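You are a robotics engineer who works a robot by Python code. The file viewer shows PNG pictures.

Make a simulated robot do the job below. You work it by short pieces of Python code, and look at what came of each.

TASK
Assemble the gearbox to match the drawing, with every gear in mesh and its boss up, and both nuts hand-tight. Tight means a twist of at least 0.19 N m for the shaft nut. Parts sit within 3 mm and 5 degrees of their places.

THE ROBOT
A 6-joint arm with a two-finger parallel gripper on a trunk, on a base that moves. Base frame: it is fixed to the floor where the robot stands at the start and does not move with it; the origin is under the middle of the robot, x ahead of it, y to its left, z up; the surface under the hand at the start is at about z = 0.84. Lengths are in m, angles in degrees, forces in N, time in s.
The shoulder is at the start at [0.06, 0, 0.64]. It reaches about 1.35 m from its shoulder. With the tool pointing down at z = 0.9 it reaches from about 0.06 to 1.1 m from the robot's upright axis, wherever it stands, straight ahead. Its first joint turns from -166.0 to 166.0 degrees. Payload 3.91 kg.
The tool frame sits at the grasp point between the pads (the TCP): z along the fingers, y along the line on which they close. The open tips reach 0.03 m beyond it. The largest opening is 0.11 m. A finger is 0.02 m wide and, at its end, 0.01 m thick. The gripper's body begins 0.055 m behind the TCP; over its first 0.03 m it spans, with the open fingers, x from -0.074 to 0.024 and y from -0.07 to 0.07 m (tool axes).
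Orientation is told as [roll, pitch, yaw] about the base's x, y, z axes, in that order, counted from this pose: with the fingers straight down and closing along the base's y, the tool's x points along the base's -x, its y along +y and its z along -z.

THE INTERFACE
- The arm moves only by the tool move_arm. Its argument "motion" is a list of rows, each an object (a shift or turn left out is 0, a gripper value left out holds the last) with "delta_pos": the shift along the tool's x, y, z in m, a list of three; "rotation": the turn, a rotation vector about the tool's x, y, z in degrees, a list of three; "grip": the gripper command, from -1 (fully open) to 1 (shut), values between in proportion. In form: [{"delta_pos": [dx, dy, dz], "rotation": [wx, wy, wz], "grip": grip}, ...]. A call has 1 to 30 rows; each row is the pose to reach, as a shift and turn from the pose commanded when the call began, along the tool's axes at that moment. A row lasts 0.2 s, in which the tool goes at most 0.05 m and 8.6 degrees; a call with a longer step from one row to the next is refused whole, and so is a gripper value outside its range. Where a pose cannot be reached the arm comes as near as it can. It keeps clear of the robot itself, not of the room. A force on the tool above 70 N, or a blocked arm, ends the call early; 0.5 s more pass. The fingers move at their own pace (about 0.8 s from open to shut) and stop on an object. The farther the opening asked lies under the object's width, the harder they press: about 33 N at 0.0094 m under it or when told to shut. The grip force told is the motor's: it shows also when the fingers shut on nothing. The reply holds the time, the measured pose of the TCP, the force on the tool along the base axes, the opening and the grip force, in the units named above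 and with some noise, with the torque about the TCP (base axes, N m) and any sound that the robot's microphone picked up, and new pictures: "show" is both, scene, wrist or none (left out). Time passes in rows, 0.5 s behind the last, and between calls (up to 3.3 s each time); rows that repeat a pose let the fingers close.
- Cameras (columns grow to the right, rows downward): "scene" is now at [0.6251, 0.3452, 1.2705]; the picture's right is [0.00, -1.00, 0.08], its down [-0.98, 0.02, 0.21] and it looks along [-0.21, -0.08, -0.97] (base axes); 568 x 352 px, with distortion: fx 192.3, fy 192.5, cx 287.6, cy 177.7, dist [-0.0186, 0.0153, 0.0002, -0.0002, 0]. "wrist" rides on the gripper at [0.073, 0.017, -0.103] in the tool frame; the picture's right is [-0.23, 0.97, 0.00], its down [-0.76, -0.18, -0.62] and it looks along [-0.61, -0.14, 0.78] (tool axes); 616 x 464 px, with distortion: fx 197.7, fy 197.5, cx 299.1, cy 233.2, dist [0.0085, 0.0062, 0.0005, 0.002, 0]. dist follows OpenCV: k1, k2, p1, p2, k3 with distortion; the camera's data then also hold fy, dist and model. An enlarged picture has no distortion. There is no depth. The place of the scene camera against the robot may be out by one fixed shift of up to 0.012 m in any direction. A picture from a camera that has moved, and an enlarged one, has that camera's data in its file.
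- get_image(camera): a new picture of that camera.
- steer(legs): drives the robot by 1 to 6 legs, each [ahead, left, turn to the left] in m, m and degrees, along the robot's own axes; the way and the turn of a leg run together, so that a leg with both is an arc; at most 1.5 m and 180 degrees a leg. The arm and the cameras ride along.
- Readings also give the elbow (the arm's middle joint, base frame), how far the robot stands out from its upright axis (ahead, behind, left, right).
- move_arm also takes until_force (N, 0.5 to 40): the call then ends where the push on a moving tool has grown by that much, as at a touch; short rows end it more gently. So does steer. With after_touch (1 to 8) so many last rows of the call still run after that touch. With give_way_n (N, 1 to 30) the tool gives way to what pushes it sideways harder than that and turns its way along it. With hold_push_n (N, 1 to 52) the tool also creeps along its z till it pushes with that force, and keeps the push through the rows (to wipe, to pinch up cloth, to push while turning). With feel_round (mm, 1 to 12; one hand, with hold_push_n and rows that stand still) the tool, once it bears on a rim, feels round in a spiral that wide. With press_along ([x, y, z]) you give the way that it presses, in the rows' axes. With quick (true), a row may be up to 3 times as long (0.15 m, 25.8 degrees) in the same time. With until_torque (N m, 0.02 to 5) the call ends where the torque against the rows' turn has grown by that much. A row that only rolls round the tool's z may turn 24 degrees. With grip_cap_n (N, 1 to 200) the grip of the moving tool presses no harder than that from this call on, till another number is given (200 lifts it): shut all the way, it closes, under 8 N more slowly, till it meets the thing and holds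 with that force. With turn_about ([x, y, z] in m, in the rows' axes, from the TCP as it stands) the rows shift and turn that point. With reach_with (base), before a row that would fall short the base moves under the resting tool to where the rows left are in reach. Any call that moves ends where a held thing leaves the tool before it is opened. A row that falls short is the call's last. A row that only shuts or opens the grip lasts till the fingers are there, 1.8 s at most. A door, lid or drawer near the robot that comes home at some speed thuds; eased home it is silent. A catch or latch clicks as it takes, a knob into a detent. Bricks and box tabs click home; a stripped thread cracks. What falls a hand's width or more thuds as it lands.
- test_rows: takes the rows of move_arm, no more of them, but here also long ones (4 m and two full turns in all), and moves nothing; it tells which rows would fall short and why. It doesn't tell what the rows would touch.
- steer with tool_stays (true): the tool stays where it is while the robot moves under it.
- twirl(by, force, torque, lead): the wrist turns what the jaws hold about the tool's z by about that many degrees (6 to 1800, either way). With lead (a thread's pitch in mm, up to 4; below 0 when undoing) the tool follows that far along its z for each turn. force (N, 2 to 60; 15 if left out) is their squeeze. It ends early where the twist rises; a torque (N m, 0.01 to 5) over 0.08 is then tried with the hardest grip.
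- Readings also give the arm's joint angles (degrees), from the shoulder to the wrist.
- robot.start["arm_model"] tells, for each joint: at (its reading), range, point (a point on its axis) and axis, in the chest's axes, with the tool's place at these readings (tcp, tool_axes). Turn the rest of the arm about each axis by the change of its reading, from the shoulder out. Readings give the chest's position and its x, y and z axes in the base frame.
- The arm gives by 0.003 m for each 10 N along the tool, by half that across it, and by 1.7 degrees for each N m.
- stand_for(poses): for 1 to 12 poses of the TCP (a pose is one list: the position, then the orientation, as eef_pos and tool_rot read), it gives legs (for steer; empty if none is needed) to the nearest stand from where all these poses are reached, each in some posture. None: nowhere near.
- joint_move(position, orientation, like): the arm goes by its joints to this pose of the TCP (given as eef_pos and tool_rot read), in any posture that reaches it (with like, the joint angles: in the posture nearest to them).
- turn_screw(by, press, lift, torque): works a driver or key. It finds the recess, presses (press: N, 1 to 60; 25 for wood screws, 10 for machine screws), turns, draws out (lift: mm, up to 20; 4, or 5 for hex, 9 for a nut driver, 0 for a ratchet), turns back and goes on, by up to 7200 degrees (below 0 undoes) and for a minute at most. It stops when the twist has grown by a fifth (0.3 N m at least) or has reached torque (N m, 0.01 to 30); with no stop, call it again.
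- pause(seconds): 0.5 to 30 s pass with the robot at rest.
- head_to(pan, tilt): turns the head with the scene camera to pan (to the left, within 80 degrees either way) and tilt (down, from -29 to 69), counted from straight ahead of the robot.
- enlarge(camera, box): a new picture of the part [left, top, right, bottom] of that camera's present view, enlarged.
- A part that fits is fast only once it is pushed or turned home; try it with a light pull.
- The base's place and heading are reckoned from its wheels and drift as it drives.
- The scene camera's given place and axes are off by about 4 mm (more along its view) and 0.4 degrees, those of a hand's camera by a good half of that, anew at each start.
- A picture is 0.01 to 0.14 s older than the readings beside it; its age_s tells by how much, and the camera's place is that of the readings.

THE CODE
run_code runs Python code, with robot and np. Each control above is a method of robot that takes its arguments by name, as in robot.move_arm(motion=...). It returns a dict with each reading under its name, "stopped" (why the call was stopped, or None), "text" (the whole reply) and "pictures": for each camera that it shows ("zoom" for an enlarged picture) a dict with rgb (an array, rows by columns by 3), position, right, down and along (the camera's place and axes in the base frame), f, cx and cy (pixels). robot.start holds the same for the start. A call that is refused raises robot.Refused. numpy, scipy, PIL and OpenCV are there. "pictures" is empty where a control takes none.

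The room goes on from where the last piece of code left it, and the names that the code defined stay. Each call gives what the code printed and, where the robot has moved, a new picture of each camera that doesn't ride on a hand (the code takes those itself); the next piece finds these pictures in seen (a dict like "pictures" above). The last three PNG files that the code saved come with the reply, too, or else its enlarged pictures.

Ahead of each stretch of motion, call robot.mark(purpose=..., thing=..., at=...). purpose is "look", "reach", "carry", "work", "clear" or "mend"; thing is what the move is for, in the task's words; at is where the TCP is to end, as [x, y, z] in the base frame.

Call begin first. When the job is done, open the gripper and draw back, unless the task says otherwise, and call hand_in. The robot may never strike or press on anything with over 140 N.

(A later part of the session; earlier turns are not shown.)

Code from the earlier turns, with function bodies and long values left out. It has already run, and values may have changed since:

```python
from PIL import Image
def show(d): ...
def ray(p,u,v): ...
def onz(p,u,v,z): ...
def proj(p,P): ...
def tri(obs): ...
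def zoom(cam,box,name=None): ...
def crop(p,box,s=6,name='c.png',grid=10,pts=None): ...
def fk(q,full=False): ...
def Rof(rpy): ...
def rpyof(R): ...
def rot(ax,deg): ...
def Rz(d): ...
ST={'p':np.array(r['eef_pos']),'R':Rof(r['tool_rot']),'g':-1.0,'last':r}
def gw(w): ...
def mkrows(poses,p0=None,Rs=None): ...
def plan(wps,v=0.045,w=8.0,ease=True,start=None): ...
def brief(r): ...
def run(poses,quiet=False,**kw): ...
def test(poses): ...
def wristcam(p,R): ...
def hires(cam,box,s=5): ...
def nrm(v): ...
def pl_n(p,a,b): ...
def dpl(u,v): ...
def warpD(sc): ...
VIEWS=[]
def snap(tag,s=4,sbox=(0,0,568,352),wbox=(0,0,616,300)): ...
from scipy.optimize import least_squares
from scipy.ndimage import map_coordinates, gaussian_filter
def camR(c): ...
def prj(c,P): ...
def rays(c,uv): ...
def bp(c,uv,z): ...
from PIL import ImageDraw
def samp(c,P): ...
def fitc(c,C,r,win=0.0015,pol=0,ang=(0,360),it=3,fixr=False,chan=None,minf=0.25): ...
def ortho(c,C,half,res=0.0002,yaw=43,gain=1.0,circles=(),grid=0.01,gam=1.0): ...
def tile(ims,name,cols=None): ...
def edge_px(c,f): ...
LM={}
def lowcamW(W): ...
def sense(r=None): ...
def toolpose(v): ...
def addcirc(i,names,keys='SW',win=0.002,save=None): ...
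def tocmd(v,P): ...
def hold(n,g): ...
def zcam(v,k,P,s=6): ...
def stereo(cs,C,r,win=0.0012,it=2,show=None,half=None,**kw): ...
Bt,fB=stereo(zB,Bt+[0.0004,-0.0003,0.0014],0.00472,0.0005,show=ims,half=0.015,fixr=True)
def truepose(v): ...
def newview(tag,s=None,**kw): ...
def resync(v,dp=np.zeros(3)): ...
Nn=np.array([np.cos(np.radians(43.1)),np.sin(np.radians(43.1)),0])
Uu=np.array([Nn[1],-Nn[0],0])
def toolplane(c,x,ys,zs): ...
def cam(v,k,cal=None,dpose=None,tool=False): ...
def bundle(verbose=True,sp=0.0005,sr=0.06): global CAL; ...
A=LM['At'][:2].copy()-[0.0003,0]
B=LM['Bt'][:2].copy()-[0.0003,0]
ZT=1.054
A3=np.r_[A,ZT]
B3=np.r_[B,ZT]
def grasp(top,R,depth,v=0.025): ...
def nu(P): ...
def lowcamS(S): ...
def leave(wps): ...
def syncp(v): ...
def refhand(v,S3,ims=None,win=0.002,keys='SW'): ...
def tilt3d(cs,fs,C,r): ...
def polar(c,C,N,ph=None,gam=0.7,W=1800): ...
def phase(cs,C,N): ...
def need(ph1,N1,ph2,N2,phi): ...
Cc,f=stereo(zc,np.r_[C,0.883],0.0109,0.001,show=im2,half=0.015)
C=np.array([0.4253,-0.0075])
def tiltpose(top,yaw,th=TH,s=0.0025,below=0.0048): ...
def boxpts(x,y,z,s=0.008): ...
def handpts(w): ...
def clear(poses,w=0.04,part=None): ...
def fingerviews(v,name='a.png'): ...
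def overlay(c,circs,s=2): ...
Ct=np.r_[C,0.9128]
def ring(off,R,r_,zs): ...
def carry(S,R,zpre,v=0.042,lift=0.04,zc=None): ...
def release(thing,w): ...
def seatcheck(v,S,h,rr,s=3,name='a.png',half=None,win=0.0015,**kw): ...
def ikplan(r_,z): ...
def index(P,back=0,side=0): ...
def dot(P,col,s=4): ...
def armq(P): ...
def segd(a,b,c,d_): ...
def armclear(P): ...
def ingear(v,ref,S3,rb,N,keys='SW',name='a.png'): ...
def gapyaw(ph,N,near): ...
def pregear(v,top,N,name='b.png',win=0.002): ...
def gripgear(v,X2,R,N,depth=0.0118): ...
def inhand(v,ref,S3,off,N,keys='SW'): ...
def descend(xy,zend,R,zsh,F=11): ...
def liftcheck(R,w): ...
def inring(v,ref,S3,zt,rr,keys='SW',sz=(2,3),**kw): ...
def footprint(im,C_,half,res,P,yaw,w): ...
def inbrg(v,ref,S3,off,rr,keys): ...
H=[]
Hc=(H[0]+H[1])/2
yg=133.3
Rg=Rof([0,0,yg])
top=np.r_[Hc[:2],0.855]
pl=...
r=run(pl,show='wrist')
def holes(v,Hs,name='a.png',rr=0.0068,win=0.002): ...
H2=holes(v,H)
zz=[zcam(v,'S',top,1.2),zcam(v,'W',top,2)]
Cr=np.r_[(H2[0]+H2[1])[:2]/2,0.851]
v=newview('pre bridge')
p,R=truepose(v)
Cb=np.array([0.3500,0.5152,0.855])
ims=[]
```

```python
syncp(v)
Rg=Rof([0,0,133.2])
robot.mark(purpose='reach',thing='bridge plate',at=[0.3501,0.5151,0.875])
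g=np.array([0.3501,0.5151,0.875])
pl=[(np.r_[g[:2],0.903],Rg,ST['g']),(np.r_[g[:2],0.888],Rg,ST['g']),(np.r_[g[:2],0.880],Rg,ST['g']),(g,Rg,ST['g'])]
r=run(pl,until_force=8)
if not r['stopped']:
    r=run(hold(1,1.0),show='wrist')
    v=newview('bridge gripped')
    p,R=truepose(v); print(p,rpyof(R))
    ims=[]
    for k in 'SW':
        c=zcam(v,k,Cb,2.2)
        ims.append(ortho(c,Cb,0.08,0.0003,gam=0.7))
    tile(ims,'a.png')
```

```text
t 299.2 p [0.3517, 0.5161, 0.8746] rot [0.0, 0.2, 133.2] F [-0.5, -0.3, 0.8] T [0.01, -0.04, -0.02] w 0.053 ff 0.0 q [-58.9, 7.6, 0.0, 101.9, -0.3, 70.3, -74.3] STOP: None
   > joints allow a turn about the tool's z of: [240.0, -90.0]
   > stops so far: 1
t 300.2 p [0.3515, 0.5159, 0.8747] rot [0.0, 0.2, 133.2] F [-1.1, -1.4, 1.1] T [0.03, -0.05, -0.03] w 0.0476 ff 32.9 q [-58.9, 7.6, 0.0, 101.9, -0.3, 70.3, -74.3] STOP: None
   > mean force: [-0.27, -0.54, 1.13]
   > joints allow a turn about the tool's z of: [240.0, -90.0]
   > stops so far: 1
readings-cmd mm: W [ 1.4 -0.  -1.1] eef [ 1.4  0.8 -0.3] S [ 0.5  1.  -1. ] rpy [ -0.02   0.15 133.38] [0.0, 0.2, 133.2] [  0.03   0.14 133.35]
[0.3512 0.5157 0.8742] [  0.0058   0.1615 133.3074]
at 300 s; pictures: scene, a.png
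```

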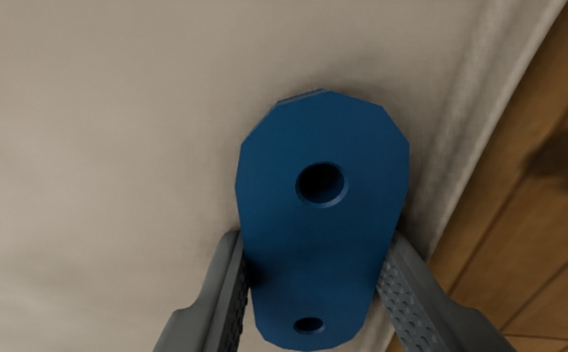

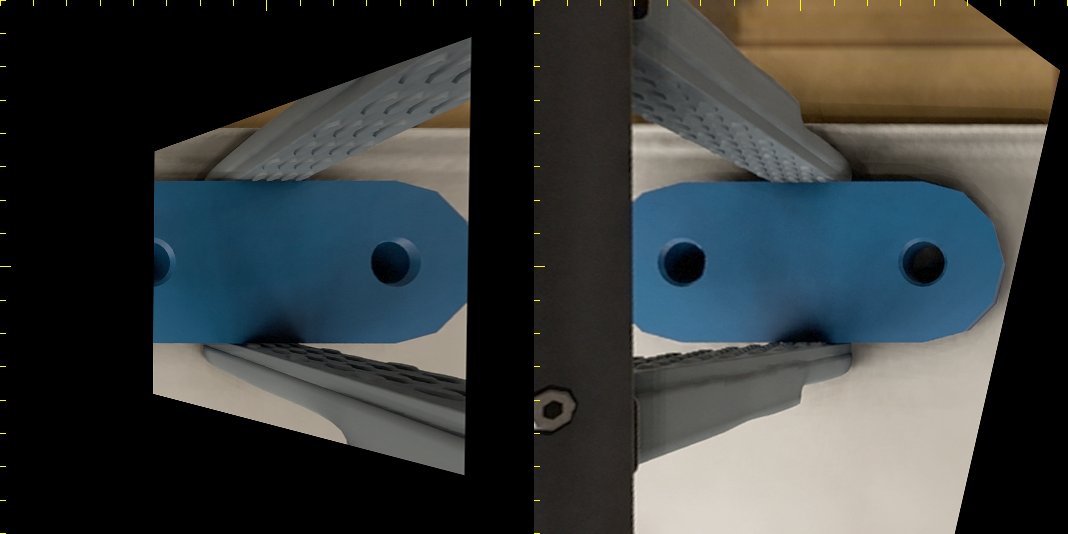

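```python
M=(np.array(A)+np.array(B))/2
Rb=Rof([0,0,132.92])
robot.mark(purpose='carry',thing='bridge plate',at=[float(M[0]),float(M[1]),1.062])
liftcheck(Rg,0.0476)
pl=carry(M,Rb,1.097,lift=0.03)
print(len(pl)); clear(pl,0.048,part=np.array([[x,y,0.032] for x in np.linspace(-.06,.06,25) for y in (-.024,0,.024)]))
r=run(pl,show='wrist')
v=newview('bridge pre')
Image.fromarray(v['W']['rgb']).save('w.png')
```

```text
t 301.4 p [0.3514, 0.5173, 0.9032] rot [0.1, 0.2, 133.2] F [0.8, -0.3, -1.5] T [0.0, -0.04, -0.02] w 0.0476 ff 32.9 q [-59.0, 7.0, 0.0, 99.6, -0.2, 73.3, -74.3] STOP: None
   > joints allow a turn about the tool's z of: [240.0, -90.0]
   > stops so far: 1
16
{'fing': (0.0263, 'A', 15, 0.8967), 'body': (0.098, 'A', 15, 0.9817), 'cam': (0.128, 'B', 15, 1.0117), 'head': (0.0699, 'A', 15, 0.9466), 'part': (0.011, 'B', 15, 0.8947)}
t 305.2 p [0.4095, 0.0642, 1.097] rot [0.1, 0.2, 133.0] F [-0.5, 0.1, -2.2] T [0.01, -0.01, 0.0] w 0.0476 ff 32.7 q [-15.7, -17.2, 0.0, 103.2, -0.1, 93.9, -117.2] STOP: None
   > joints allow a turn about the tool's z of: [290.0, -50.0]
   > stops so far: 1
readings-cmd mm: W [-0.1 -1.5 -1.3] eef [1.8 0.8 0. ] S [0.5 0.4 0.2] rpy [  0.24   0.03 133.06] [0.1, 0.2, 133.0] [  0.12   0.02 132.97]
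at 305 s; pictures: scene, w.png
```

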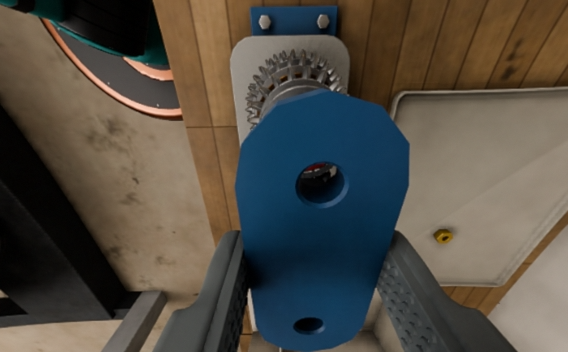

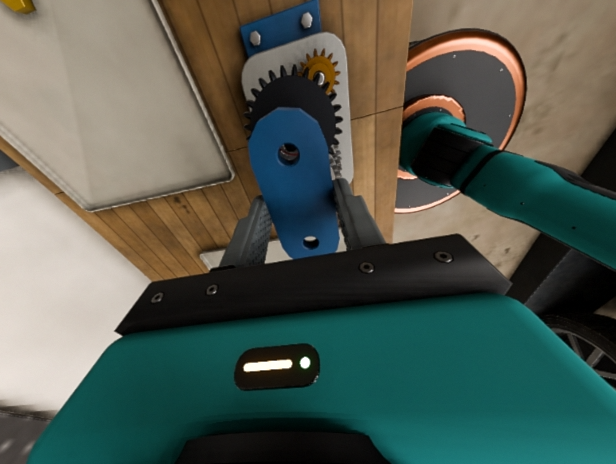

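```python
p,R=truepose(v); print(p,rpyof(R))
ztop=p[2]-0.0192
HA=np.r_[A,ztop];HB=np.r_[B,ztop]
ims=[]
for k in 'SW':
    for h in (HA,HB):
        c=zcam(v,k,h,6); im=Image.fromarray((255*(c['rgb']/255.)**0.6).astype(np.uint8)); d=ImageDraw.Draw(im)
        S3=np.r_[h[:2],ZT]
        for t in np.radians(np.arange(0,360,10)):
            q=prj(c,S3+0.00472*np.array([np.cos(t),np.sin(t),0])); d.ellipse([q[0]-1,q[1]-1,q[0]+1,q[1]+1],fill=(0,255,0))
            q=prj(c,h+0.0074*np.array([np.cos(t),np.sin(t),0])); d.ellipse([q[0]-1,q[1]-1,q[0]+1,q[1]+1],fill=(255,255,0))
        ims.append(im)
tile(ims,'a.png',2)
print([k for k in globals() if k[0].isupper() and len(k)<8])
print([(i,x['tag']) for i,x in enumerate(VIEWS)])
```

```text
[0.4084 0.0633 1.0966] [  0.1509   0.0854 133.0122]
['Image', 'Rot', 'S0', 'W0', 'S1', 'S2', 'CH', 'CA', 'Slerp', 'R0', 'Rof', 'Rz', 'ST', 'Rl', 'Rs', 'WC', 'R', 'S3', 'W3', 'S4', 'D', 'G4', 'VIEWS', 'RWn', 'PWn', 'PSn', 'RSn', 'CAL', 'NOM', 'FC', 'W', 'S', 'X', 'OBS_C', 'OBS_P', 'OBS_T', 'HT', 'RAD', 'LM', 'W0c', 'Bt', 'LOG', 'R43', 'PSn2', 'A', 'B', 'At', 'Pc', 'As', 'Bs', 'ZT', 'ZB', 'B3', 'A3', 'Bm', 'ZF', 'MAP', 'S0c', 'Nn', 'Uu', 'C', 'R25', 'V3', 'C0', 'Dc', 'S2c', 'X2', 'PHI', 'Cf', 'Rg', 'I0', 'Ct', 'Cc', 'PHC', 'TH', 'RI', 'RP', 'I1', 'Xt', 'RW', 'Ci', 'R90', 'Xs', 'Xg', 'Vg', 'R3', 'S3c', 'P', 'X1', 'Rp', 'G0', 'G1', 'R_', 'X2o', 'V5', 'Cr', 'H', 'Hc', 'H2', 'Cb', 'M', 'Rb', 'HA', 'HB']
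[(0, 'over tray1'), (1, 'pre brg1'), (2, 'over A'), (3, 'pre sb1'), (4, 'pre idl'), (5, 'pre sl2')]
at 305 s; pictures: a.png
```

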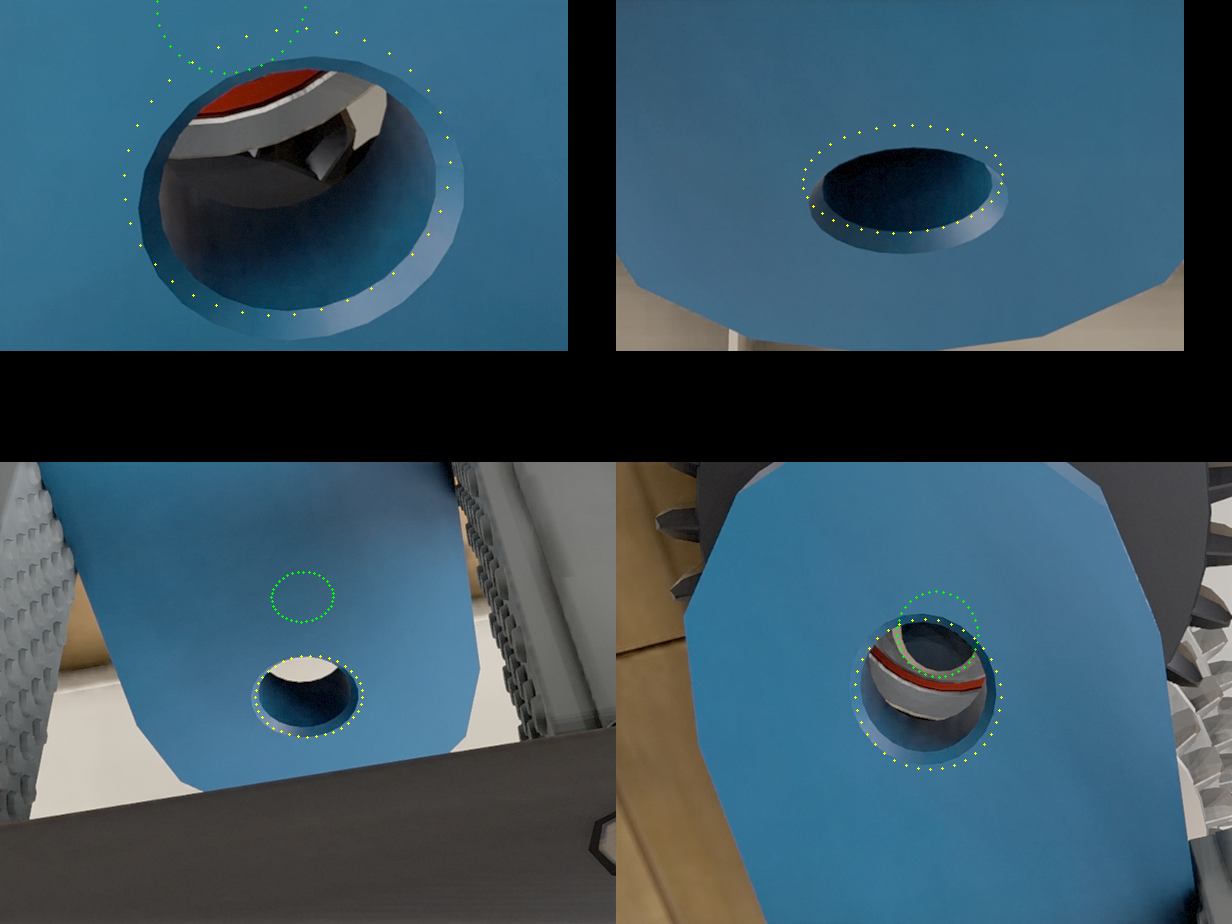

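```python
def fitring(c,C,r,win=0.0005,it=4,ang=(0,360)):
    f=fitc(c,C,r,win,it=it,fixr=False,ang=ang,minf=0.1); return f
ZC={(k,n):zcam(v,k,h,6) for k in 'SW' for n,h in (('A',HA),('B',HB))}
# initial guesses by hand from the picture (centres of the outer rims)
g0={('S','A'):(301,197),('S','B'):(909-616,199),('W','A'):(308,696-462),('W','B'):(923-616,690-462)}
HX={}
ims=[]
for n in 'AB':
    X,e=tri([(ZC[k,n],*g0[k,n]) for k in 'SW']); print(n,X,e)
    X,fs=stereo([ZC[k,n] for k in 'SW'],X,0.0074,0.0005,it=4,show=ims,half=0.012,minf=0.1); HX[n]=X
tile(ims,'a.png',2)
print('C',C,'Cc',Cc,'Ct',Ct,'Bt',Bt,'LM',LM if len(str(LM))<1500 else type(LM))
```

```text
A [0.3838 0.0895 1.0778] [0.0003192558855376038, 0.0003192558855376654]
  C [0.3842 0.0894 1.0783] miss mm [0.03 0.03] r [np.float64(7.32), np.float64(7.28)] n [186, 224]
B [0.4331 0.0365 1.0781] [0.00010500528017452063, 0.00010500528017444777]
  C [0.433  0.0366 1.0783] miss mm [0.02 0.02] r [np.float64(7.34), np.float64(7.34)] n [224, 236]
C [ 0.4253 -0.0075] Cc [ 0.4252 -0.0077  0.884 ] Ct [ 0.4253 -0.0075  0.9128] Bt [0.4313 0.0366 1.0534] LM {'gus1': array([ 0.8356, -0.0649,  0.8441]), 'nut1': array([0.7592, 0.1078, 0.8556]), 'stc': array([ 0.8896, -0.0009,  0.8431]), 'brg1': array([ 0.6993, -0.0003,  0.8568,  0.0234]), 'brg2': array([ 0.749 , -0.0499,  0.8569,  0.0234]), 'g65': array([0.7794, 0.0296, 0.8666, 0.02  ]), 'g83': array([0.6197, 0.1858, 0.8662, 0.0201]), 'hub1': array([0.6441, 0.0611, 0.8609, 0.0293]), 'hub2': array([0.6946, 0.1218, 0.8593, 0.0293]), 'At': array([0.3835, 0.09  , 1.0541]), 'Bt': array([0.4324, 0.0374, 1.0539]), 'Ct': array([ 0.4255, -0.0075,  0.9124]), 'bolt1': array([ 0.5136, -0.0018,  0.8524]), 'bolt2': array([ 0.4651, -0.0471,  0.8523]), 'bolt3': array([0.3501, 0.1733, 0.8526]),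 'bolt4': array([0.3015, 0.1285, 0.8512]), 'gus2': array([ 0.6521, -0.2356,  0.8422]), 'stc2': array([ 0.5828, -0.2861,  0.8424]), 'sb1': array([0.3229, 0.4576, 0.856 , 0.0143]), 'sl1': array([0.2635, 0.4363, 0.8608, 0.0137]), 'sl2': array([0.2798, 0.4868, 0.8607, 0.0137]), 'g47': array([0.3462, 0.3983, 0.8665, 0.0148]), 'idl': array([0.1617, 0.2637, 0.8666, 0.0139]), 'g71': array([0.2555, 0.311 , 0.8666, 0.0151])}
at 305 s; pictures: a.png
```

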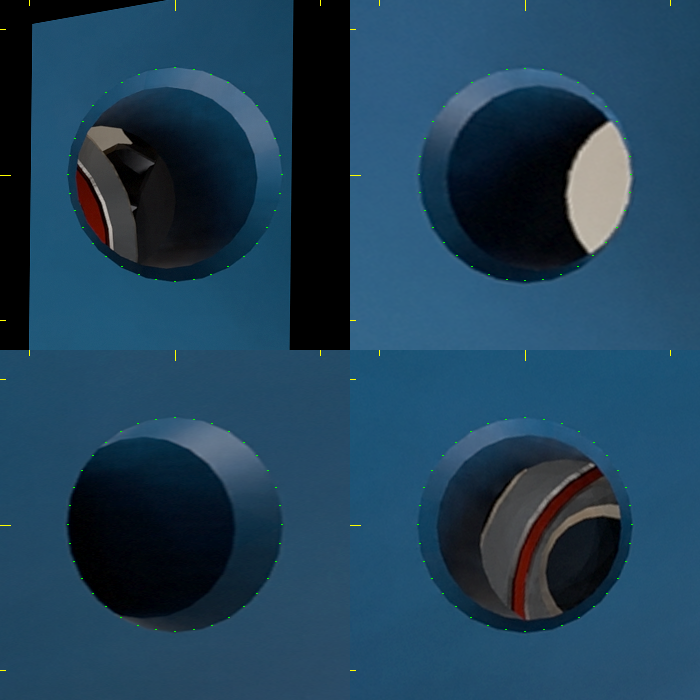

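```python
ims=[]
c=ZC['W','B']
f=fitc(c,B3,0.00472,0.0008,fixr=True,it=4,ang=(70,200)); print('tipB',((f['C']-B3)*1000).round(2),f['n'],f['rms'])
ims.append(ortho(c,B3,0.012,0.012/200,gam=.6,circles=[(f['C'],0.00472),(f['C'],0.006)]))
Pb=np.r_[B,1.0288]
ims.append(ortho(c,Pb,0.02,0.02/200,gam=.6,circles=[(Pb,0.0144),(Pb,0.0175)]))
Pa=np.r_[A,1.0288]; c=ZC['S','A']
ims.append(ortho(c,Pa,0.03,0.03/200,gam=.6,circles=[(Pa,0.0192),(Pa,0.0235)]))
c=zcam(v,'W',Ct,6); ims.append(ortho(c,Ct,0.02,0.02/200,gam=.7,circles=[(Ct,0.006)]))
for k,n in (('W','bolt1'),('W','bolt2'),('S','bolt3'),('S','bolt4')):
    c=zcam(v,k,LM[n],6); ims.append(ortho(c,LM[n][:3],0.02,0.02/200,gam=.7,circles=[(LM[n][:3],0.008)]))
tile(ims,'a.png',4)
```

```text
tipB [ 0.15 -0.8   0.  ] 209 0.04546953707688162
at 305 s; pictures: a.png
```

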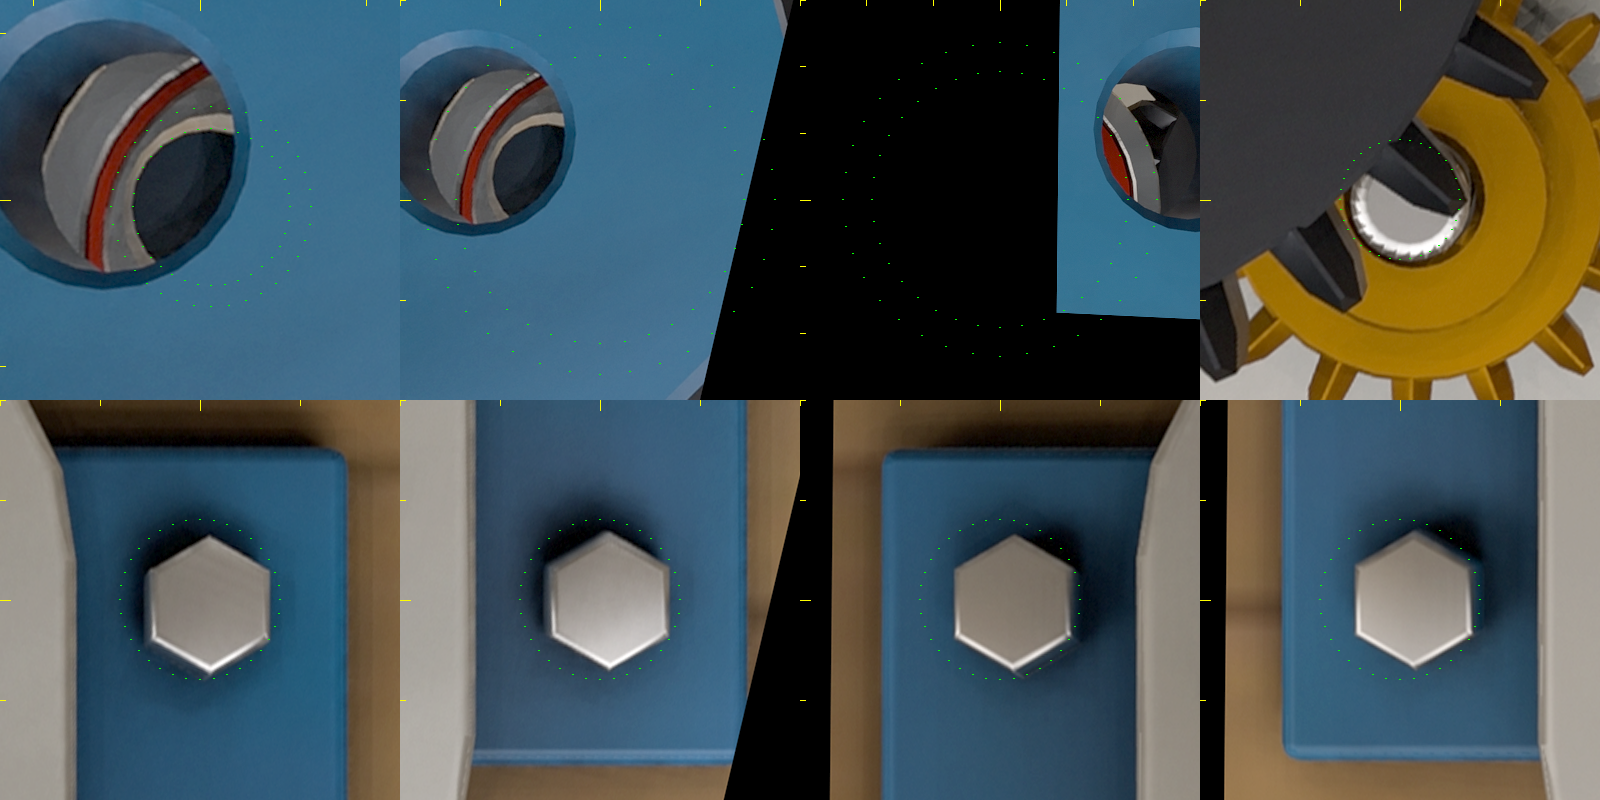

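```python
c=ZC['W','B']
ims=[ortho(c,B3,0.009,0.009/250,gam=.8,gain=4,circles=[(f['C'],0.00472)])]
f2=fitc(c,f['C'],0.00472,0.0005,it=4,ang=(70,230)); print(((f2['C']-B3)*1000).round(2),f2['r'],f2['n'],f2['rms'])
Pb=np.r_[B,1.0288]
f3=fitc(c,Pb+[0.0001,-0.0008,0],0.0144,0.0007,fixr=True,chan=(1,-.5,-.5),pol=-1,ang=(120,178)); print('seal B',((f3['C']-Pb)*1000).round(2),f3['n'],f3['rms'])
ims.append(ortho(c,Pb+Uu*-0.009+Nn*0.005,0.012,0.012/250,gam=.6,circles=[(f3['C'],0.0144)]))
cA=ZC['S','A']
f4=fitc(cA,Pa+[0.0001,-0.0008,0],0.0192,0.001,fixr=True,chan=(1,-.5,-.5),pol=-1,ang=(-40,-10)); print('seal A',((f4['C']-Pa)*1000).round(2),f4['n'],f4['rms'])
ims.append(ortho(cA,Pa+Uu*0.019+Nn*0.008,0.012,0.012/250,gam=.6,circles=[(Pa+[0.0003,-0.0008,0],0.0192),(Pa+[0.0003,-0.0008,0],0.0235)]))
tile(ims,'a.png')
for n,S_ in (('A',A),('B',B)):
    d=HX[n][:2]-S_; print(n,d@Uu[:2]*1000,d@Nn[:2]*1000)
```

```text
[ 0.03 -0.61  0.  ] 0.0045198637057763825 175 0.042832173442307775
seal B [-0.02 -0.69  0.  ] 76 0.05699420917821879
seal A [-0.2 -0.8  0. ] 240 0.029018619293022737
A 0.8827255439784956 0.5394089276604132
B 0.9394732375985874 0.3217680346343046
at 305 s; pictures: a.png
```

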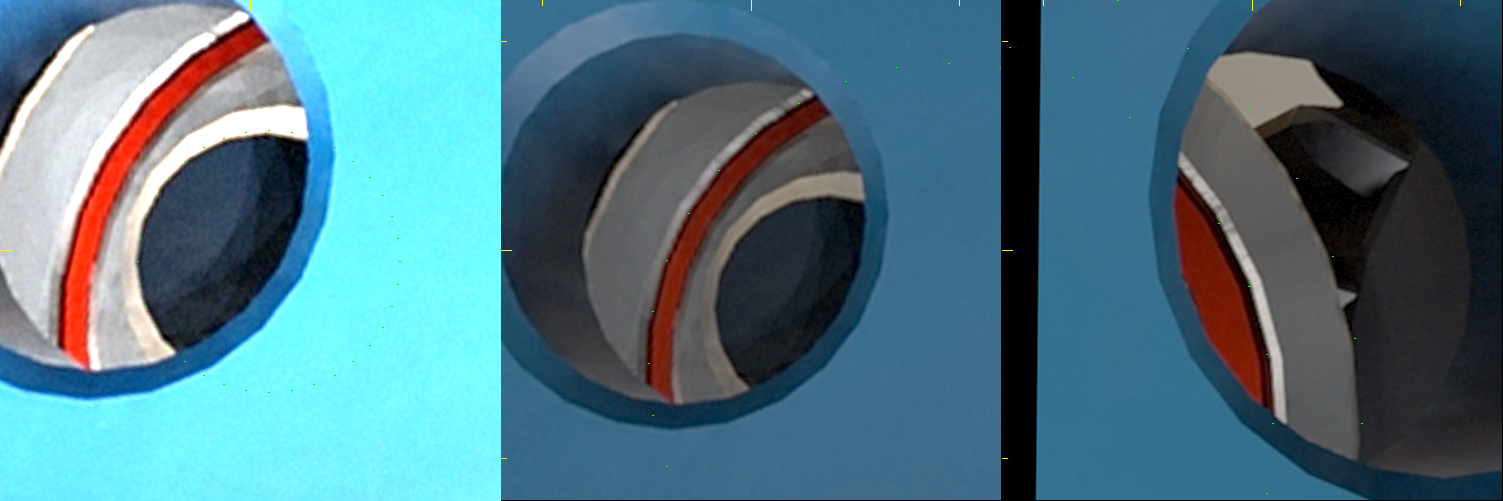

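```python
xy=ST['p'][:2]+np.array([-0.00085,-0.0004]); Rb2=Rof([-0.0,0.0,133.05])
zs=[1.091,1.086,1.083,1.080,1.072,1.065,1.062,1.0595]
r=run([(np.r_[xy,z],Rb2,1.0) for z in zs],until_force=12,show='wrist')
v=newview('bridge down'); p,R=truepose(v); print(p)
ims=[]
for n,S_ in (('A',A),('B',B)):
    for k in 'SW':
        c=zcam(v,k,np.r_[S_,1.045],5); ims.append(Image.fromarray((255*(c['rgb']/255.)**0.7).astype(np.uint8)))
tile(ims,'a.png',2)
```

```text
t 307.4 p [0.4076, 0.0637, 1.0627] rot [0.0, 0.3, 132.9] F [0.5, 1.8, 4.7] T [-0.01, -0.07, 0.04] w 0.0476 ff 33.0 q [-15.7, -17.7, 0.0, 107.4, -0.1, 90.1, -117.1] STOP: None
   > joints allow a turn about the tool's z of: [290.0, -50.0]
   > stops so far: 1
readings-cmd mm: W [1.7 0.8 1.6] eef [0.8 0.7 3.2] S [0.5 0.6 1.8] rpy [ -0.07  -0.01 132.93] [0.0, 0.3, 132.9] [ -0.01   0.1  132.87]
[0.4078 0.0637 1.0617]
at 307 s; pictures: scene, a.png
```

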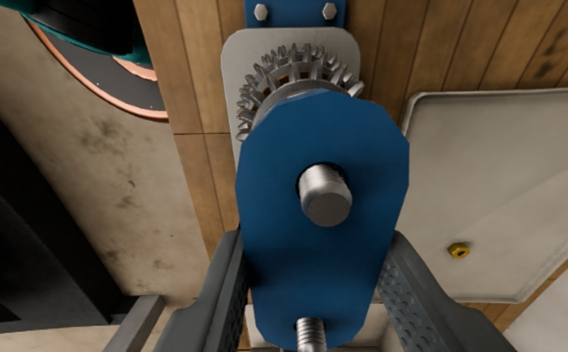

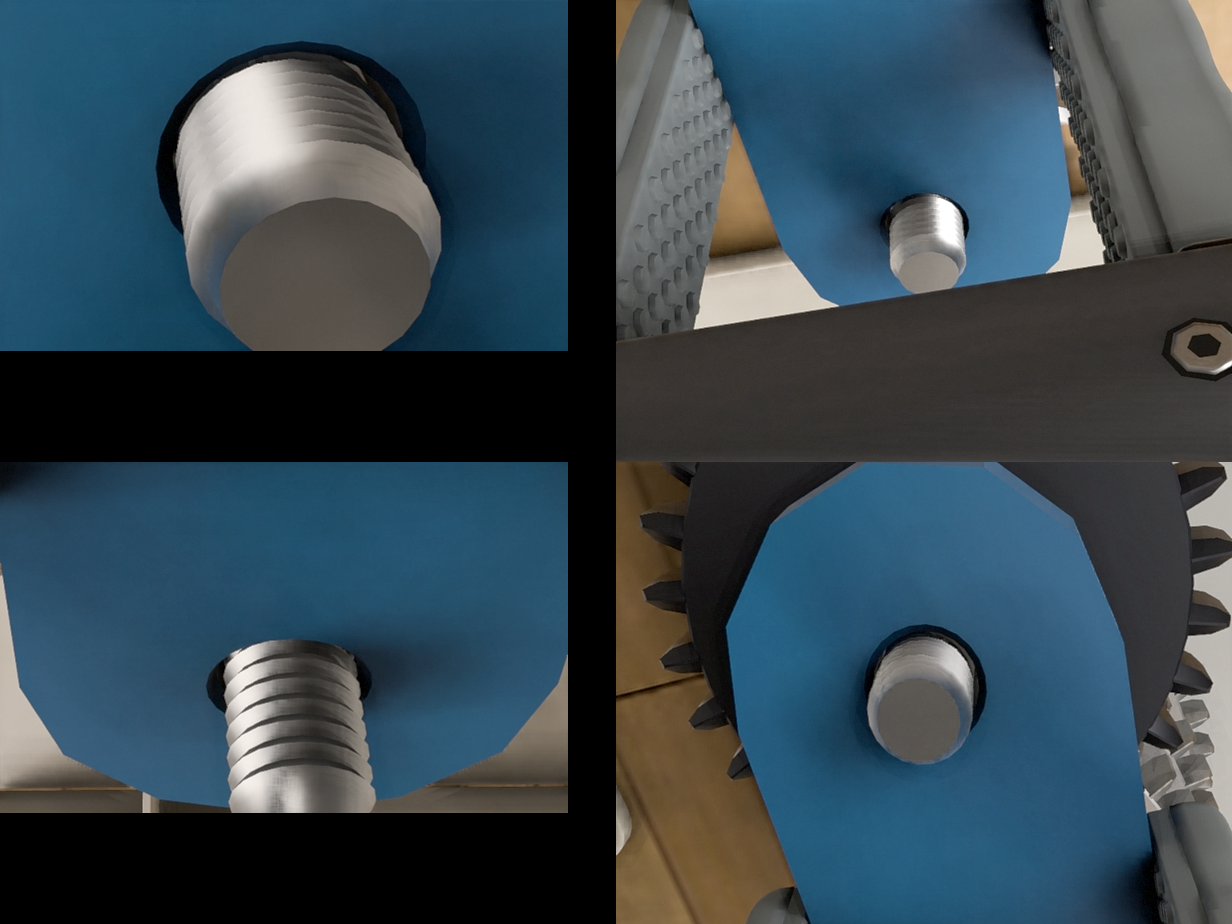

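```python
ims=[]
zz=[zcam(v,k,A3,5) for k in 'SW']
XA,f=stereo(zz,A3,0.00472,0.0015,it=3,show=ims,half=0.015,fixr=True)
zz=[zcam(v,k,B3,5) for k in 'W']
fB=fitc(zz[0],np.r_[B,XA[2]],0.00472,0.001,fixr=True,it=4); print(fB['C'],fB['n'])
print('plate top by grip', p[2]-(1.0966-1.0783), 'tip-top',XA[2]-(p[2]-(1.0966-1.0783)))
# side view of thread B from the scene camera, unrolled
c=zcam(v,'S',np.r_[B,1.047],6); XB=fB['C']
th=np.radians(np.linspace(132.9-70,132.9+70,300)); zs_=np.linspace(1.056,1.040,400)
P_=np.stack([XB[0]+0.0058*np.cos(th)[None,:]+0*zs_[:,None],XB[1]+0.0058*np.sin(th)[None,:]+0*zs_[:,None],zs_[:,None]+0*th[None,:]],-1)
I=samp(c,P_); ims.append(Image.fromarray(I))
prof=I[:,140:160].mean((1,2)); from scipy.signal import find_peaks
pk,_=find_peaks(-prof,prominence=15); print(zs_[pk].round(5),np.diff(zs_[pk])*1000)
tile(ims,'a.png')
```

```text
C [0.3834 0.0897 1.0543] miss mm [0.03 0.03] r [4.72, 4.72] n [215, 173]
[0.4325 0.0373 1.0543] 198
plate top by grip 1.0434152781626704 tip-top 0.01086896793495895
[1.0513 1.0498 1.0483 1.0469 1.0454 1.0439] [-1.4837 -1.4837 -1.4837 -1.4837 -1.4837]
at 307 s; pictures: a.png
```

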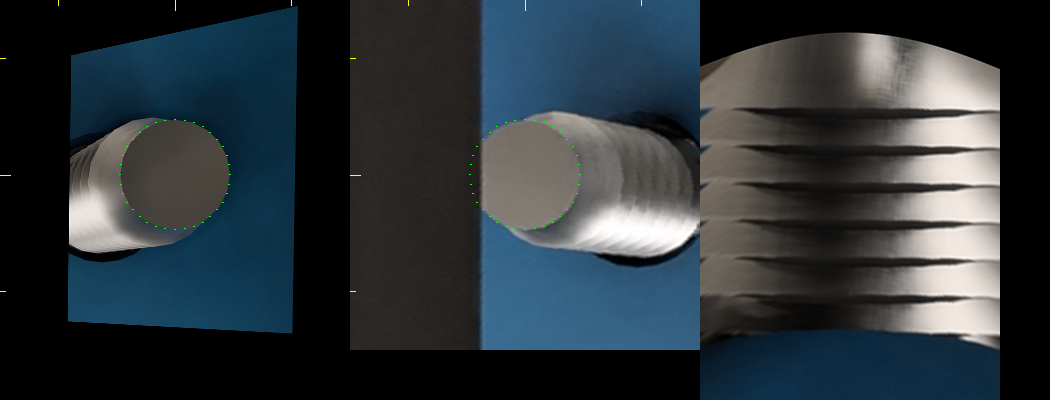

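```python
def edgefit_z(v,k,P0,dirv,half,zlist):
    pass
ims=[]
for n,S_ in (('A',XA[:2]),('B',XB[:2])):
    for k in 'SW':
        c=zcam(v,k,np.r_[S_,1.043],6)
        a0={'S':132.9,'W':132.9+180}[k]
        if (n,k)==('A','S'): a0=132.9
        # find rim: far/near arcs visible
        best=[]
        for z in np.arange(1.040,1.046,0.0002):
            th=np.radians(np.arange(0,360,3)); U=np.stack([np.cos(th),np.sin(th),0*th],1)
            I1_=samp(c,(np.r_[S_,z]+U*0.00748)[:,None]).astype(float); I0_=samp(c,(np.r_[S_,z]+U*0.00718)[:,None]).astype(float)
            best.append((np.clip(np.sqrt(I1_[...,2])-np.sqrt(I0_[...,2]),0,3).sum(),z))
        z=max(best)[1]; print(n,k,round(z,4))
        ims.append(ortho(c,np.r_[S_,z],0.012,0.012/175,gam=.6,circles=[(np.r_[S_,z],0.00733)]))
tile(ims,'a.png')
```

```text
A S 1.0438
A W 1.0432
B S 1.0436
B W 1.0422
at 307 s; pictures: a.png
```

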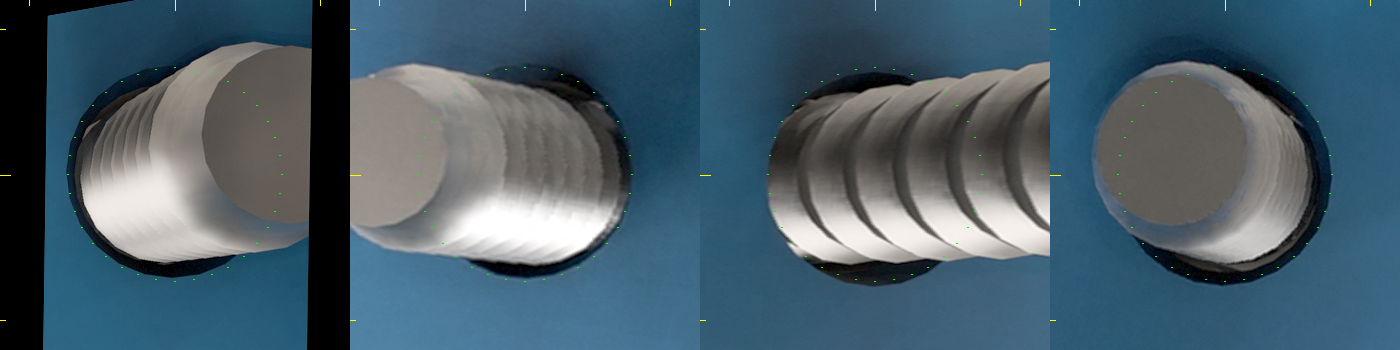

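```python
v=release('bridge plate',0.056); p,R=truepose(v)
ims=[]
zz=[zcam(v,k,A3,5) for k in 'SW']
XA,f=stereo(zz,A3,0.00472,0.002,it=3,fixr=True)
zz=[zcam(v,k,B3,5) for k in 'W']
fB=fitc(zz[0],B3+XA-A3,0.00472,0.001,fixr=True,it=4); XB=fB['C']; print(XB,fB['n'])
def rimz(v,k,S_,ims=None):
    c=zcam(v,k,np.r_[S_,1.043],6); best=[]
    for z in np.arange(1.039,1.047,0.0001):
        th=np.radians(np.arange(0,360,3)); U=np.stack([np.cos(th),np.sin(th),0*th],1)
        I1_=samp(c,(np.r_[S_,z]+U*0.00748)[:,None]).astype(float); I0_=samp(c,(np.r_[S_,z]+U*0.00718)[:,None]).astype(float)
        best.append((np.clip(np.sqrt(I1_[...,2])-np.sqrt(I0_[...,2]),0,3).sum(),z))
    z=max(best)[1]
    if ims is not None: ims.append(ortho(c,np.r_[S_,z],0.012,0.012/175,gam=.6,circles=[(np.r_[S_,z],0.00733)]))
    return z
for n,S_ in (('A',XA[:2]),('B',XB[:2])):
    for k in 'SW': print(n,k,'tip above plate mm',round((XA[2]-rimz(v,k,S_,ims))*1000,2))
tile(ims,'a.png')
```

```text
t 309.0 p [0.4072, 0.0619, 1.0617] rot [0.1, 0.2, 132.9] F [0.4, -0.4, 0.3] T [0.01, 0.02, 0.03] w 0.0555 ff 0.1 q [-15.6, -17.6, 0.0, 107.3, -0.1, 90.2, -117.2] STOP: None
   > mean force: [-0.48, 0.37, -0.07]
   > joints allow a turn about the tool's z of: [290.0, -50.0]
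   > stops so far: 1
readings-cmd mm: W [ 1.7 -1.3  2.1] eef [ 0.4 -1.1  2.2] S [ 0.7 -0.1  2. ] rpy [  0.12   0.05 132.91] [0.1, 0.2, 132.9] [  0.13   0.01 132.91]
  C [0.3831 0.0889 1.0541] miss mm [0.03 0.03] r [4.72, 4.72] n [208, 150]
[0.4322 0.0363 1.0542] 189
A S tip above plate mm 9.45
A W tip above plate mm 11.55
B S tip above plate mm 10.35
B W tip above plate mm 13.05
at 309 s; pictures: scene, a.png
```

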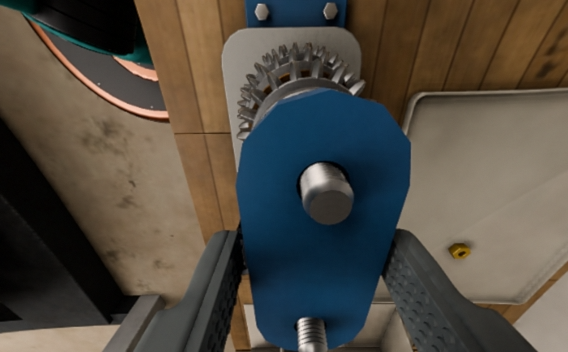

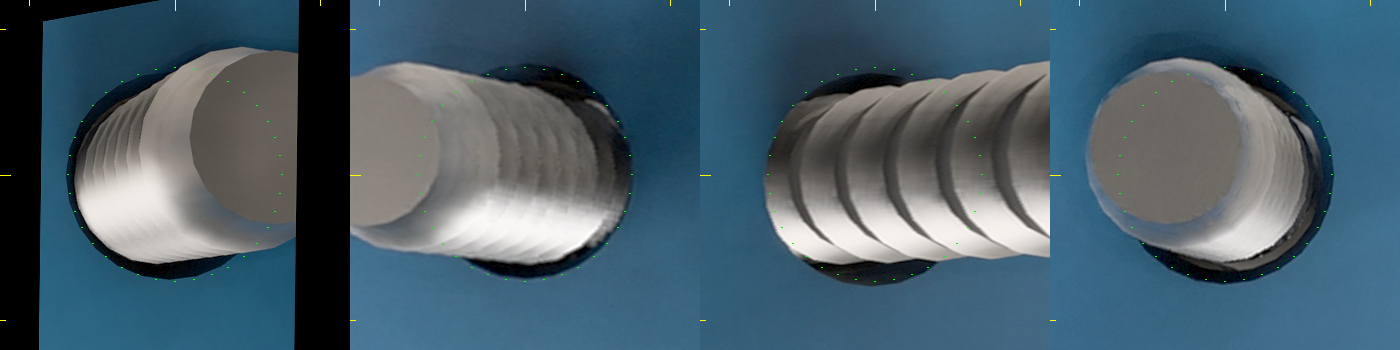

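```python
v['dpose'][:3]-=XA-A3
def yellow(I):
    I=I.astype(float); return (I[...,0]+I[...,1])/2-I[...,2]
def hexpts(C,af,ang):
    return np.array([np.array(C)+af/2/np.cos(np.pi/6)*np.array([np.cos(np.radians(ang+30+60*i)),np.sin(np.radians(ang+30+60*i)),0]) for i in range(7)])
def drawpoly(im,C_,half,res,pts,col=(0,255,0)):
    d=ImageDraw.Draw(im); d.line([(((q-C_)@Uu+half)/res-.5,(half-(q-C_)@Nn)/res-.5) for q in pts],fill=col); return im
N1=np.array([0.7595,0.1078,0.855])
c=zcam(v,'S',N1,6)
im=ortho(c,N1,0.03,0.0001,gam=.7); im.save('a.png')
print(c['position'])
```

```text
[0.359  0.1021 1.0886]
at 309 s; pictures: a.png
```

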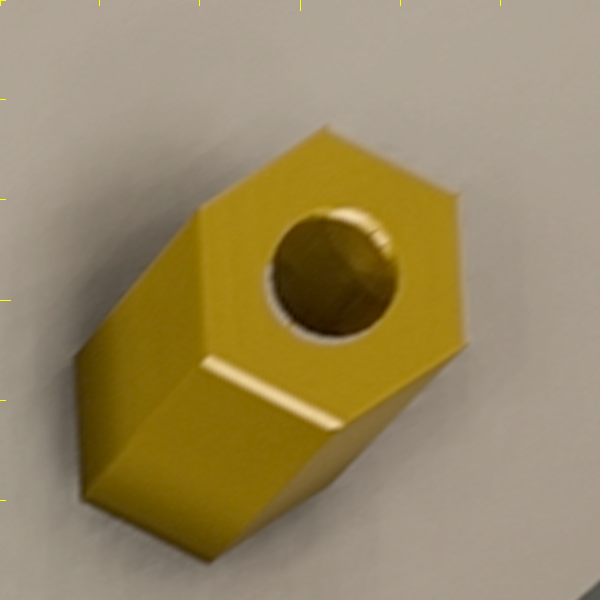

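```python
syncp(v); ST['R']=Rb2
Rn=Rof([0,0,165.5]); N1=np.array([0.7600,0.1078,0.855])
p0=ST['p'].copy()
pl=plan([(np.r_[p0[:2],1.085],Rb2,None),(np.r_[p0[:2]+[0.004,0],1.105],Rb2,None),(np.array([0.53,0.08,1.105]),Rof([0,0,145]),gw(0.045)),(np.array([0.73,0.104,0.99]),Rof([0,0,163]),gw(0.038)),(np.r_[N1[:2],0.935],Rn,gw(0.038)),(np.r_[N1[:2],0.905],Rn,gw(0.038))])
print(len(pl)); clear(pl,0.056); test(pl)
```

```text
13
{'fing': (0.0212, 'B', 2, 0.875), 'body': (0.0852, 'A', 0, 0.96), 'cam': (0.1152, 'B', 0, 0.99), 'head': (0.0584, 'A', 0, 0.9249)}
13 every row is in reach
at 309 s; pictures: scene
```

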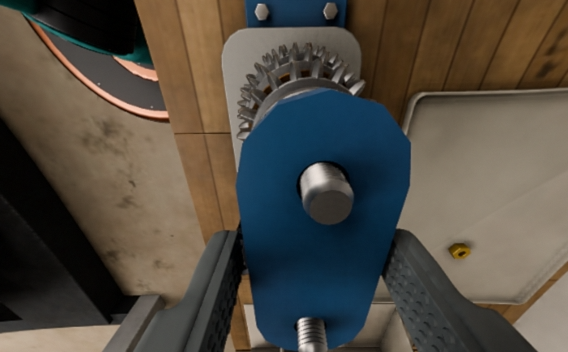

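```python
print([x[0].round(4).tolist() for x in pl[:4]])
assert np.linalg.norm(pl[0][0][:2]-p0[:2])<0.0005
robot.mark(purpose='reach',thing='nut',at=[0.76,0.1078,0.877])
r=run(pl,show='wrist')
v=newview('pre nut1'); p,R=truepose(v); print(p,rpyof(R))
ims=[];zz=[zcam(v,k,N1,4) for k in 'SW']
for c in zz: ims.append(ortho(c,N1,0.025,0.0001,gam=.7))
tile(ims,'a.png')
```

```text
[[0.4078, 0.063, 1.0842], [0.4299, 0.065, 1.105], [0.4709, 0.0712, 1.105], [0.5119, 0.0775, 1.105]]
t 312.2 p [0.7586, 0.1089, 0.9033] rot [0.1, -0.2, 165.4] F [0.9, 0.1, -0.2] T [-0.03, -0.01, -0.02] w 0.0382 ff 0.1 q [-11.8, 17.1, 0.0, 86.2, 0.0, 76.7, -153.7] STOP: None
   > joints allow a turn about the tool's z of: [320.0, -10.0]
   > stops so far: 1
readings-cmd mm: W [-1.4  0.8 -3.1] eef [-1.4  1.1 -1.7] S [-0.9  1.  -1.7] rpy [  0.06  -0.18 165.54] [0.1, -0.2, 165.4] [  0.12  -0.2  165.53]
[0.7588 0.1087 0.9028] [  0.0938  -0.1925 165.4891]
at 312 s; pictures: scene, a.png
```

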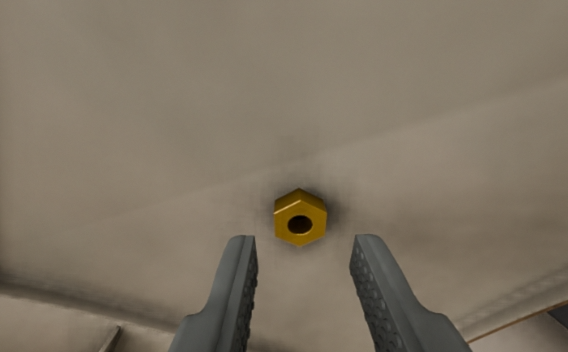

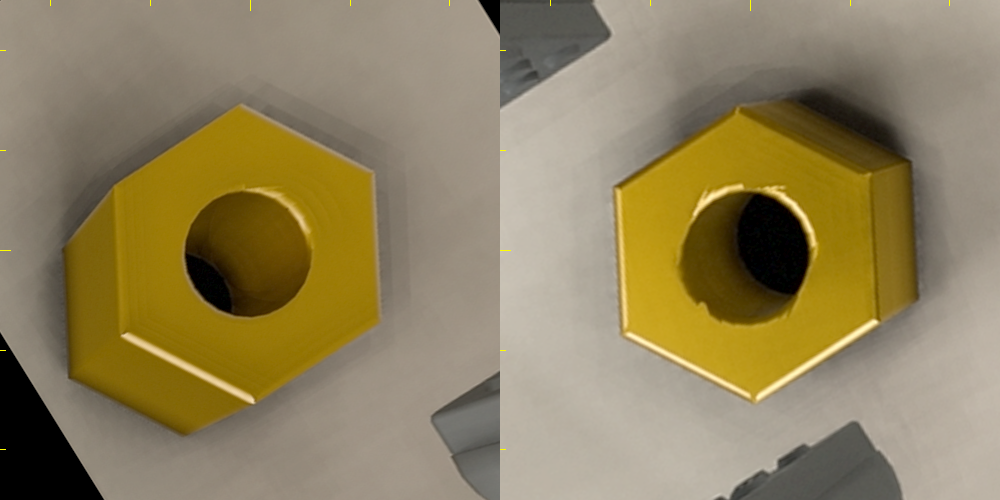

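```python
syncp(v); ST['R']=Rn
Rn=Rof([0,0,165.9]); N1=np.array([0.7595,0.10775,0.855])
g=np.r_[N1[:2],0.8765]
pl=[(np.r_[g[:2],0.892],Rn,gw(0.035)),(np.r_[g[:2],0.882],Rn,gw(0.033)),(g,Rn,gw(0.033))]
r=run(pl,until_force=8,show='wrist')
v=newview('at nut1'); p,R=truepose(v); print(p,rpyof(R))
def fithex(c,C,ang,af=0.026,win=0.0012,it=3,edges=range(6)):
    C=np.array(C,float)
    for k in range(it):
        P=[];Nv=[]
        for i in edges:
            a=np.radians(ang+60*i); n=np.array([np.cos(a),np.sin(a),0]); t=np.array([-n[1],n[0],0])
            s=np.linspace(-0.0058,0.0058,24); dr=np.linspace(-win,win,61)
            Q=C+n*(af/2+dr)[None,:,None]+t*s[:,None,None]
            I=np.sqrt(samp(c,Q).astype(float)+4)*16
            m=np.linalg.norm(np.gradient(gaussian_filter(I,(1.0,2,0),mode='nearest'),axis=1),axis=2)
            j=m[:,2:-2].argmax(1)+2; P+=list(Q[np.arange(24),j][:,:2]); Nv+=[i]*24
        P=np.array(P);Nv=np.array(Nv)
        f=lambda x:(((P-x[:2])*np.stack([np.cos(np.radians(x[2]+60*Nv)),np.sin(np.radians(x[2]+60*Nv))],1)).sum(1)-af/2)*1000
        s=least_squares(f,[C[0],C[1],ang],loss='cauchy',f_scale=0.2,x_scale=[.001,.001,1]); C[:2]=s.x[:2]; ang=s.x[2]; win=max(win*.7,.0007)
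    return C,ang,int((np.abs(f(s.x))<0.3).sum())
def nutpose(v,C,ang,name='a.png',win=0.0015,s=4):
    zz=[zcam(v,k,C,s) for k in 'SW']; C=np.array(C,float)
    for _ in range(3):
        fs=[fithex(c,C,ang,win=win) for c in zz]; C,e=tri([(c,*prj(c,f[0])) for c,f in zip(zz,fs)]); ang=np.mean([f[1] for f in fs]); win=max(.7*win,.0008)
    print('  nut',C.round(5),'flat normal',[round(f[1],2) for f in fs],'miss',np.round(np.array(e)*1000,2),'n',[f[2] for f in fs])
    ims=[drawpoly(ortho(c,C,0.025,0.0001,gam=.7),C,0.025,0.0001,hexpts(C,0.026,ang)) for c in zz]
    if name: tile(ims,name)
    return C,ang,ims
Cn,an,_=nutpose(v,N1,75.9); print('in tool mm',(R.T@(Cn-p)*1000).round(2))
```

```text
t 313.9 p [0.7613, 0.1077, 0.876] rot [0.2, -0.1, 165.9] F [0.0, 0.5, 0.4] T [-0.02, -0.04, -0.01] w 0.0324 ff 0.0 q [-11.7, 17.7, 0.0, 88.1, -0.2, 74.2, -154.1] STOP: None
   > joints allow a turn about the tool's z of: [320.0, -10.0]
   > stops so far: 1
readings-cmd mm: W [ 1.5 -1.   0.1] eef [ 1.8 -0.  -0.5] S [ 1.5 -0.1  0.1] rpy [  0.25  -0.25 166.01] [0.2, -0.1, 165.9] [  0.26  -0.21 165.97]
[0.7611 0.1074 0.8764] [  0.237   -0.1844 165.9588]
  nut [0.7599 0.1075 0.855 ] flat normal [np.float64(75.79), np.float64(75.68)] miss [0.04 0.04] n [115, 112]
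in tool mm [-1.19  0.08 21.39]
at 314 s; pictures: scene, a.png
```

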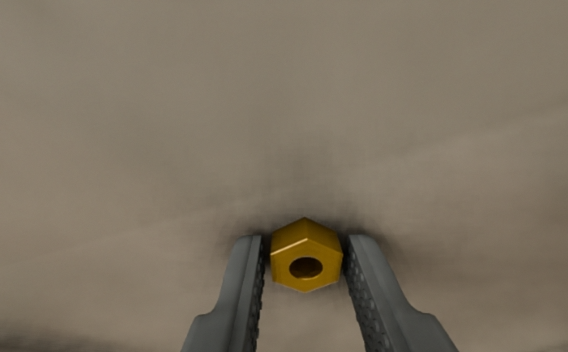

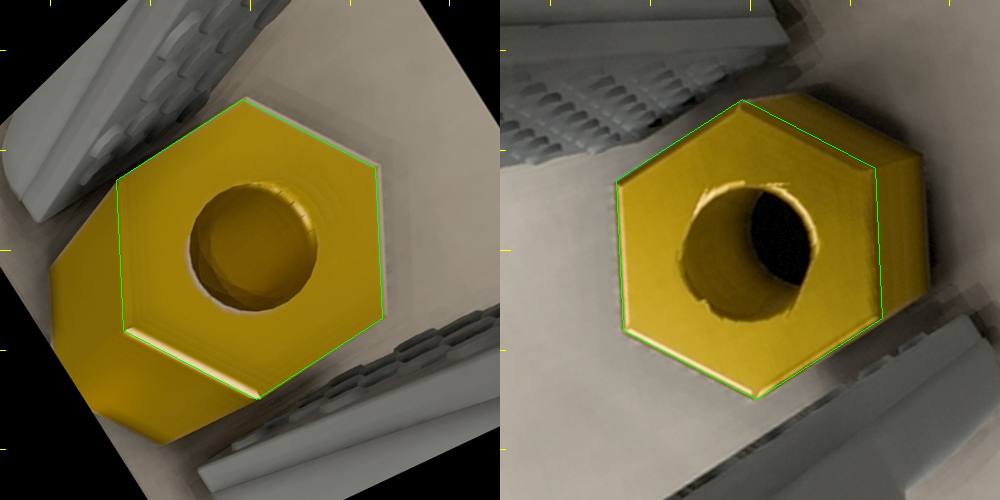

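```python
g=ST['p']+R@np.array([-0.0011,0,0])
r=run([(g,Rn,gw(0.032)),(g,Rn,1.0)],show='wrist')
v=newview('nut1 gripped'); p,R=truepose(v)
Cn,an,_=nutpose(v,Cn,75.9); off1=R.T@(Cn-p); print('in tool mm',(off1*1000).round(2), r['width'])
```

```text
t 314.6 p [0.7592, 0.1075, 0.8759] rot [0.3, -0.2, 165.9] F [0.3, -0.7, 0.5] T [0.03, -0.02, 0.02] w 0.0254 ff 32.9 q [-11.8, 17.6, 0.0, 88.3, -0.2, 74.1, -154.1] STOP: None
   > joints allow a turn about the tool's z of: [320.0, -10.0]
   > stops so far: 1
readings-cmd mm: W [ 0.9 -1.2 -1.4] eef [ 0.8 -0.5 -0.6] S [ 1.2 -0.4 -0.5] rpy [  0.29  -0.16 166.  ] [0.3, -0.2, 165.9] [  0.3   -0.22 165.97]
  nut [0.7588 0.1074 0.8552] flat normal [np.float64(75.22), np.float64(75.49)] miss [0.01 0.01] n [81, 106]
in tool mm [-0.55 -0.02 20.48] 0.0254
at 315 s; pictures: scene, a.png
```

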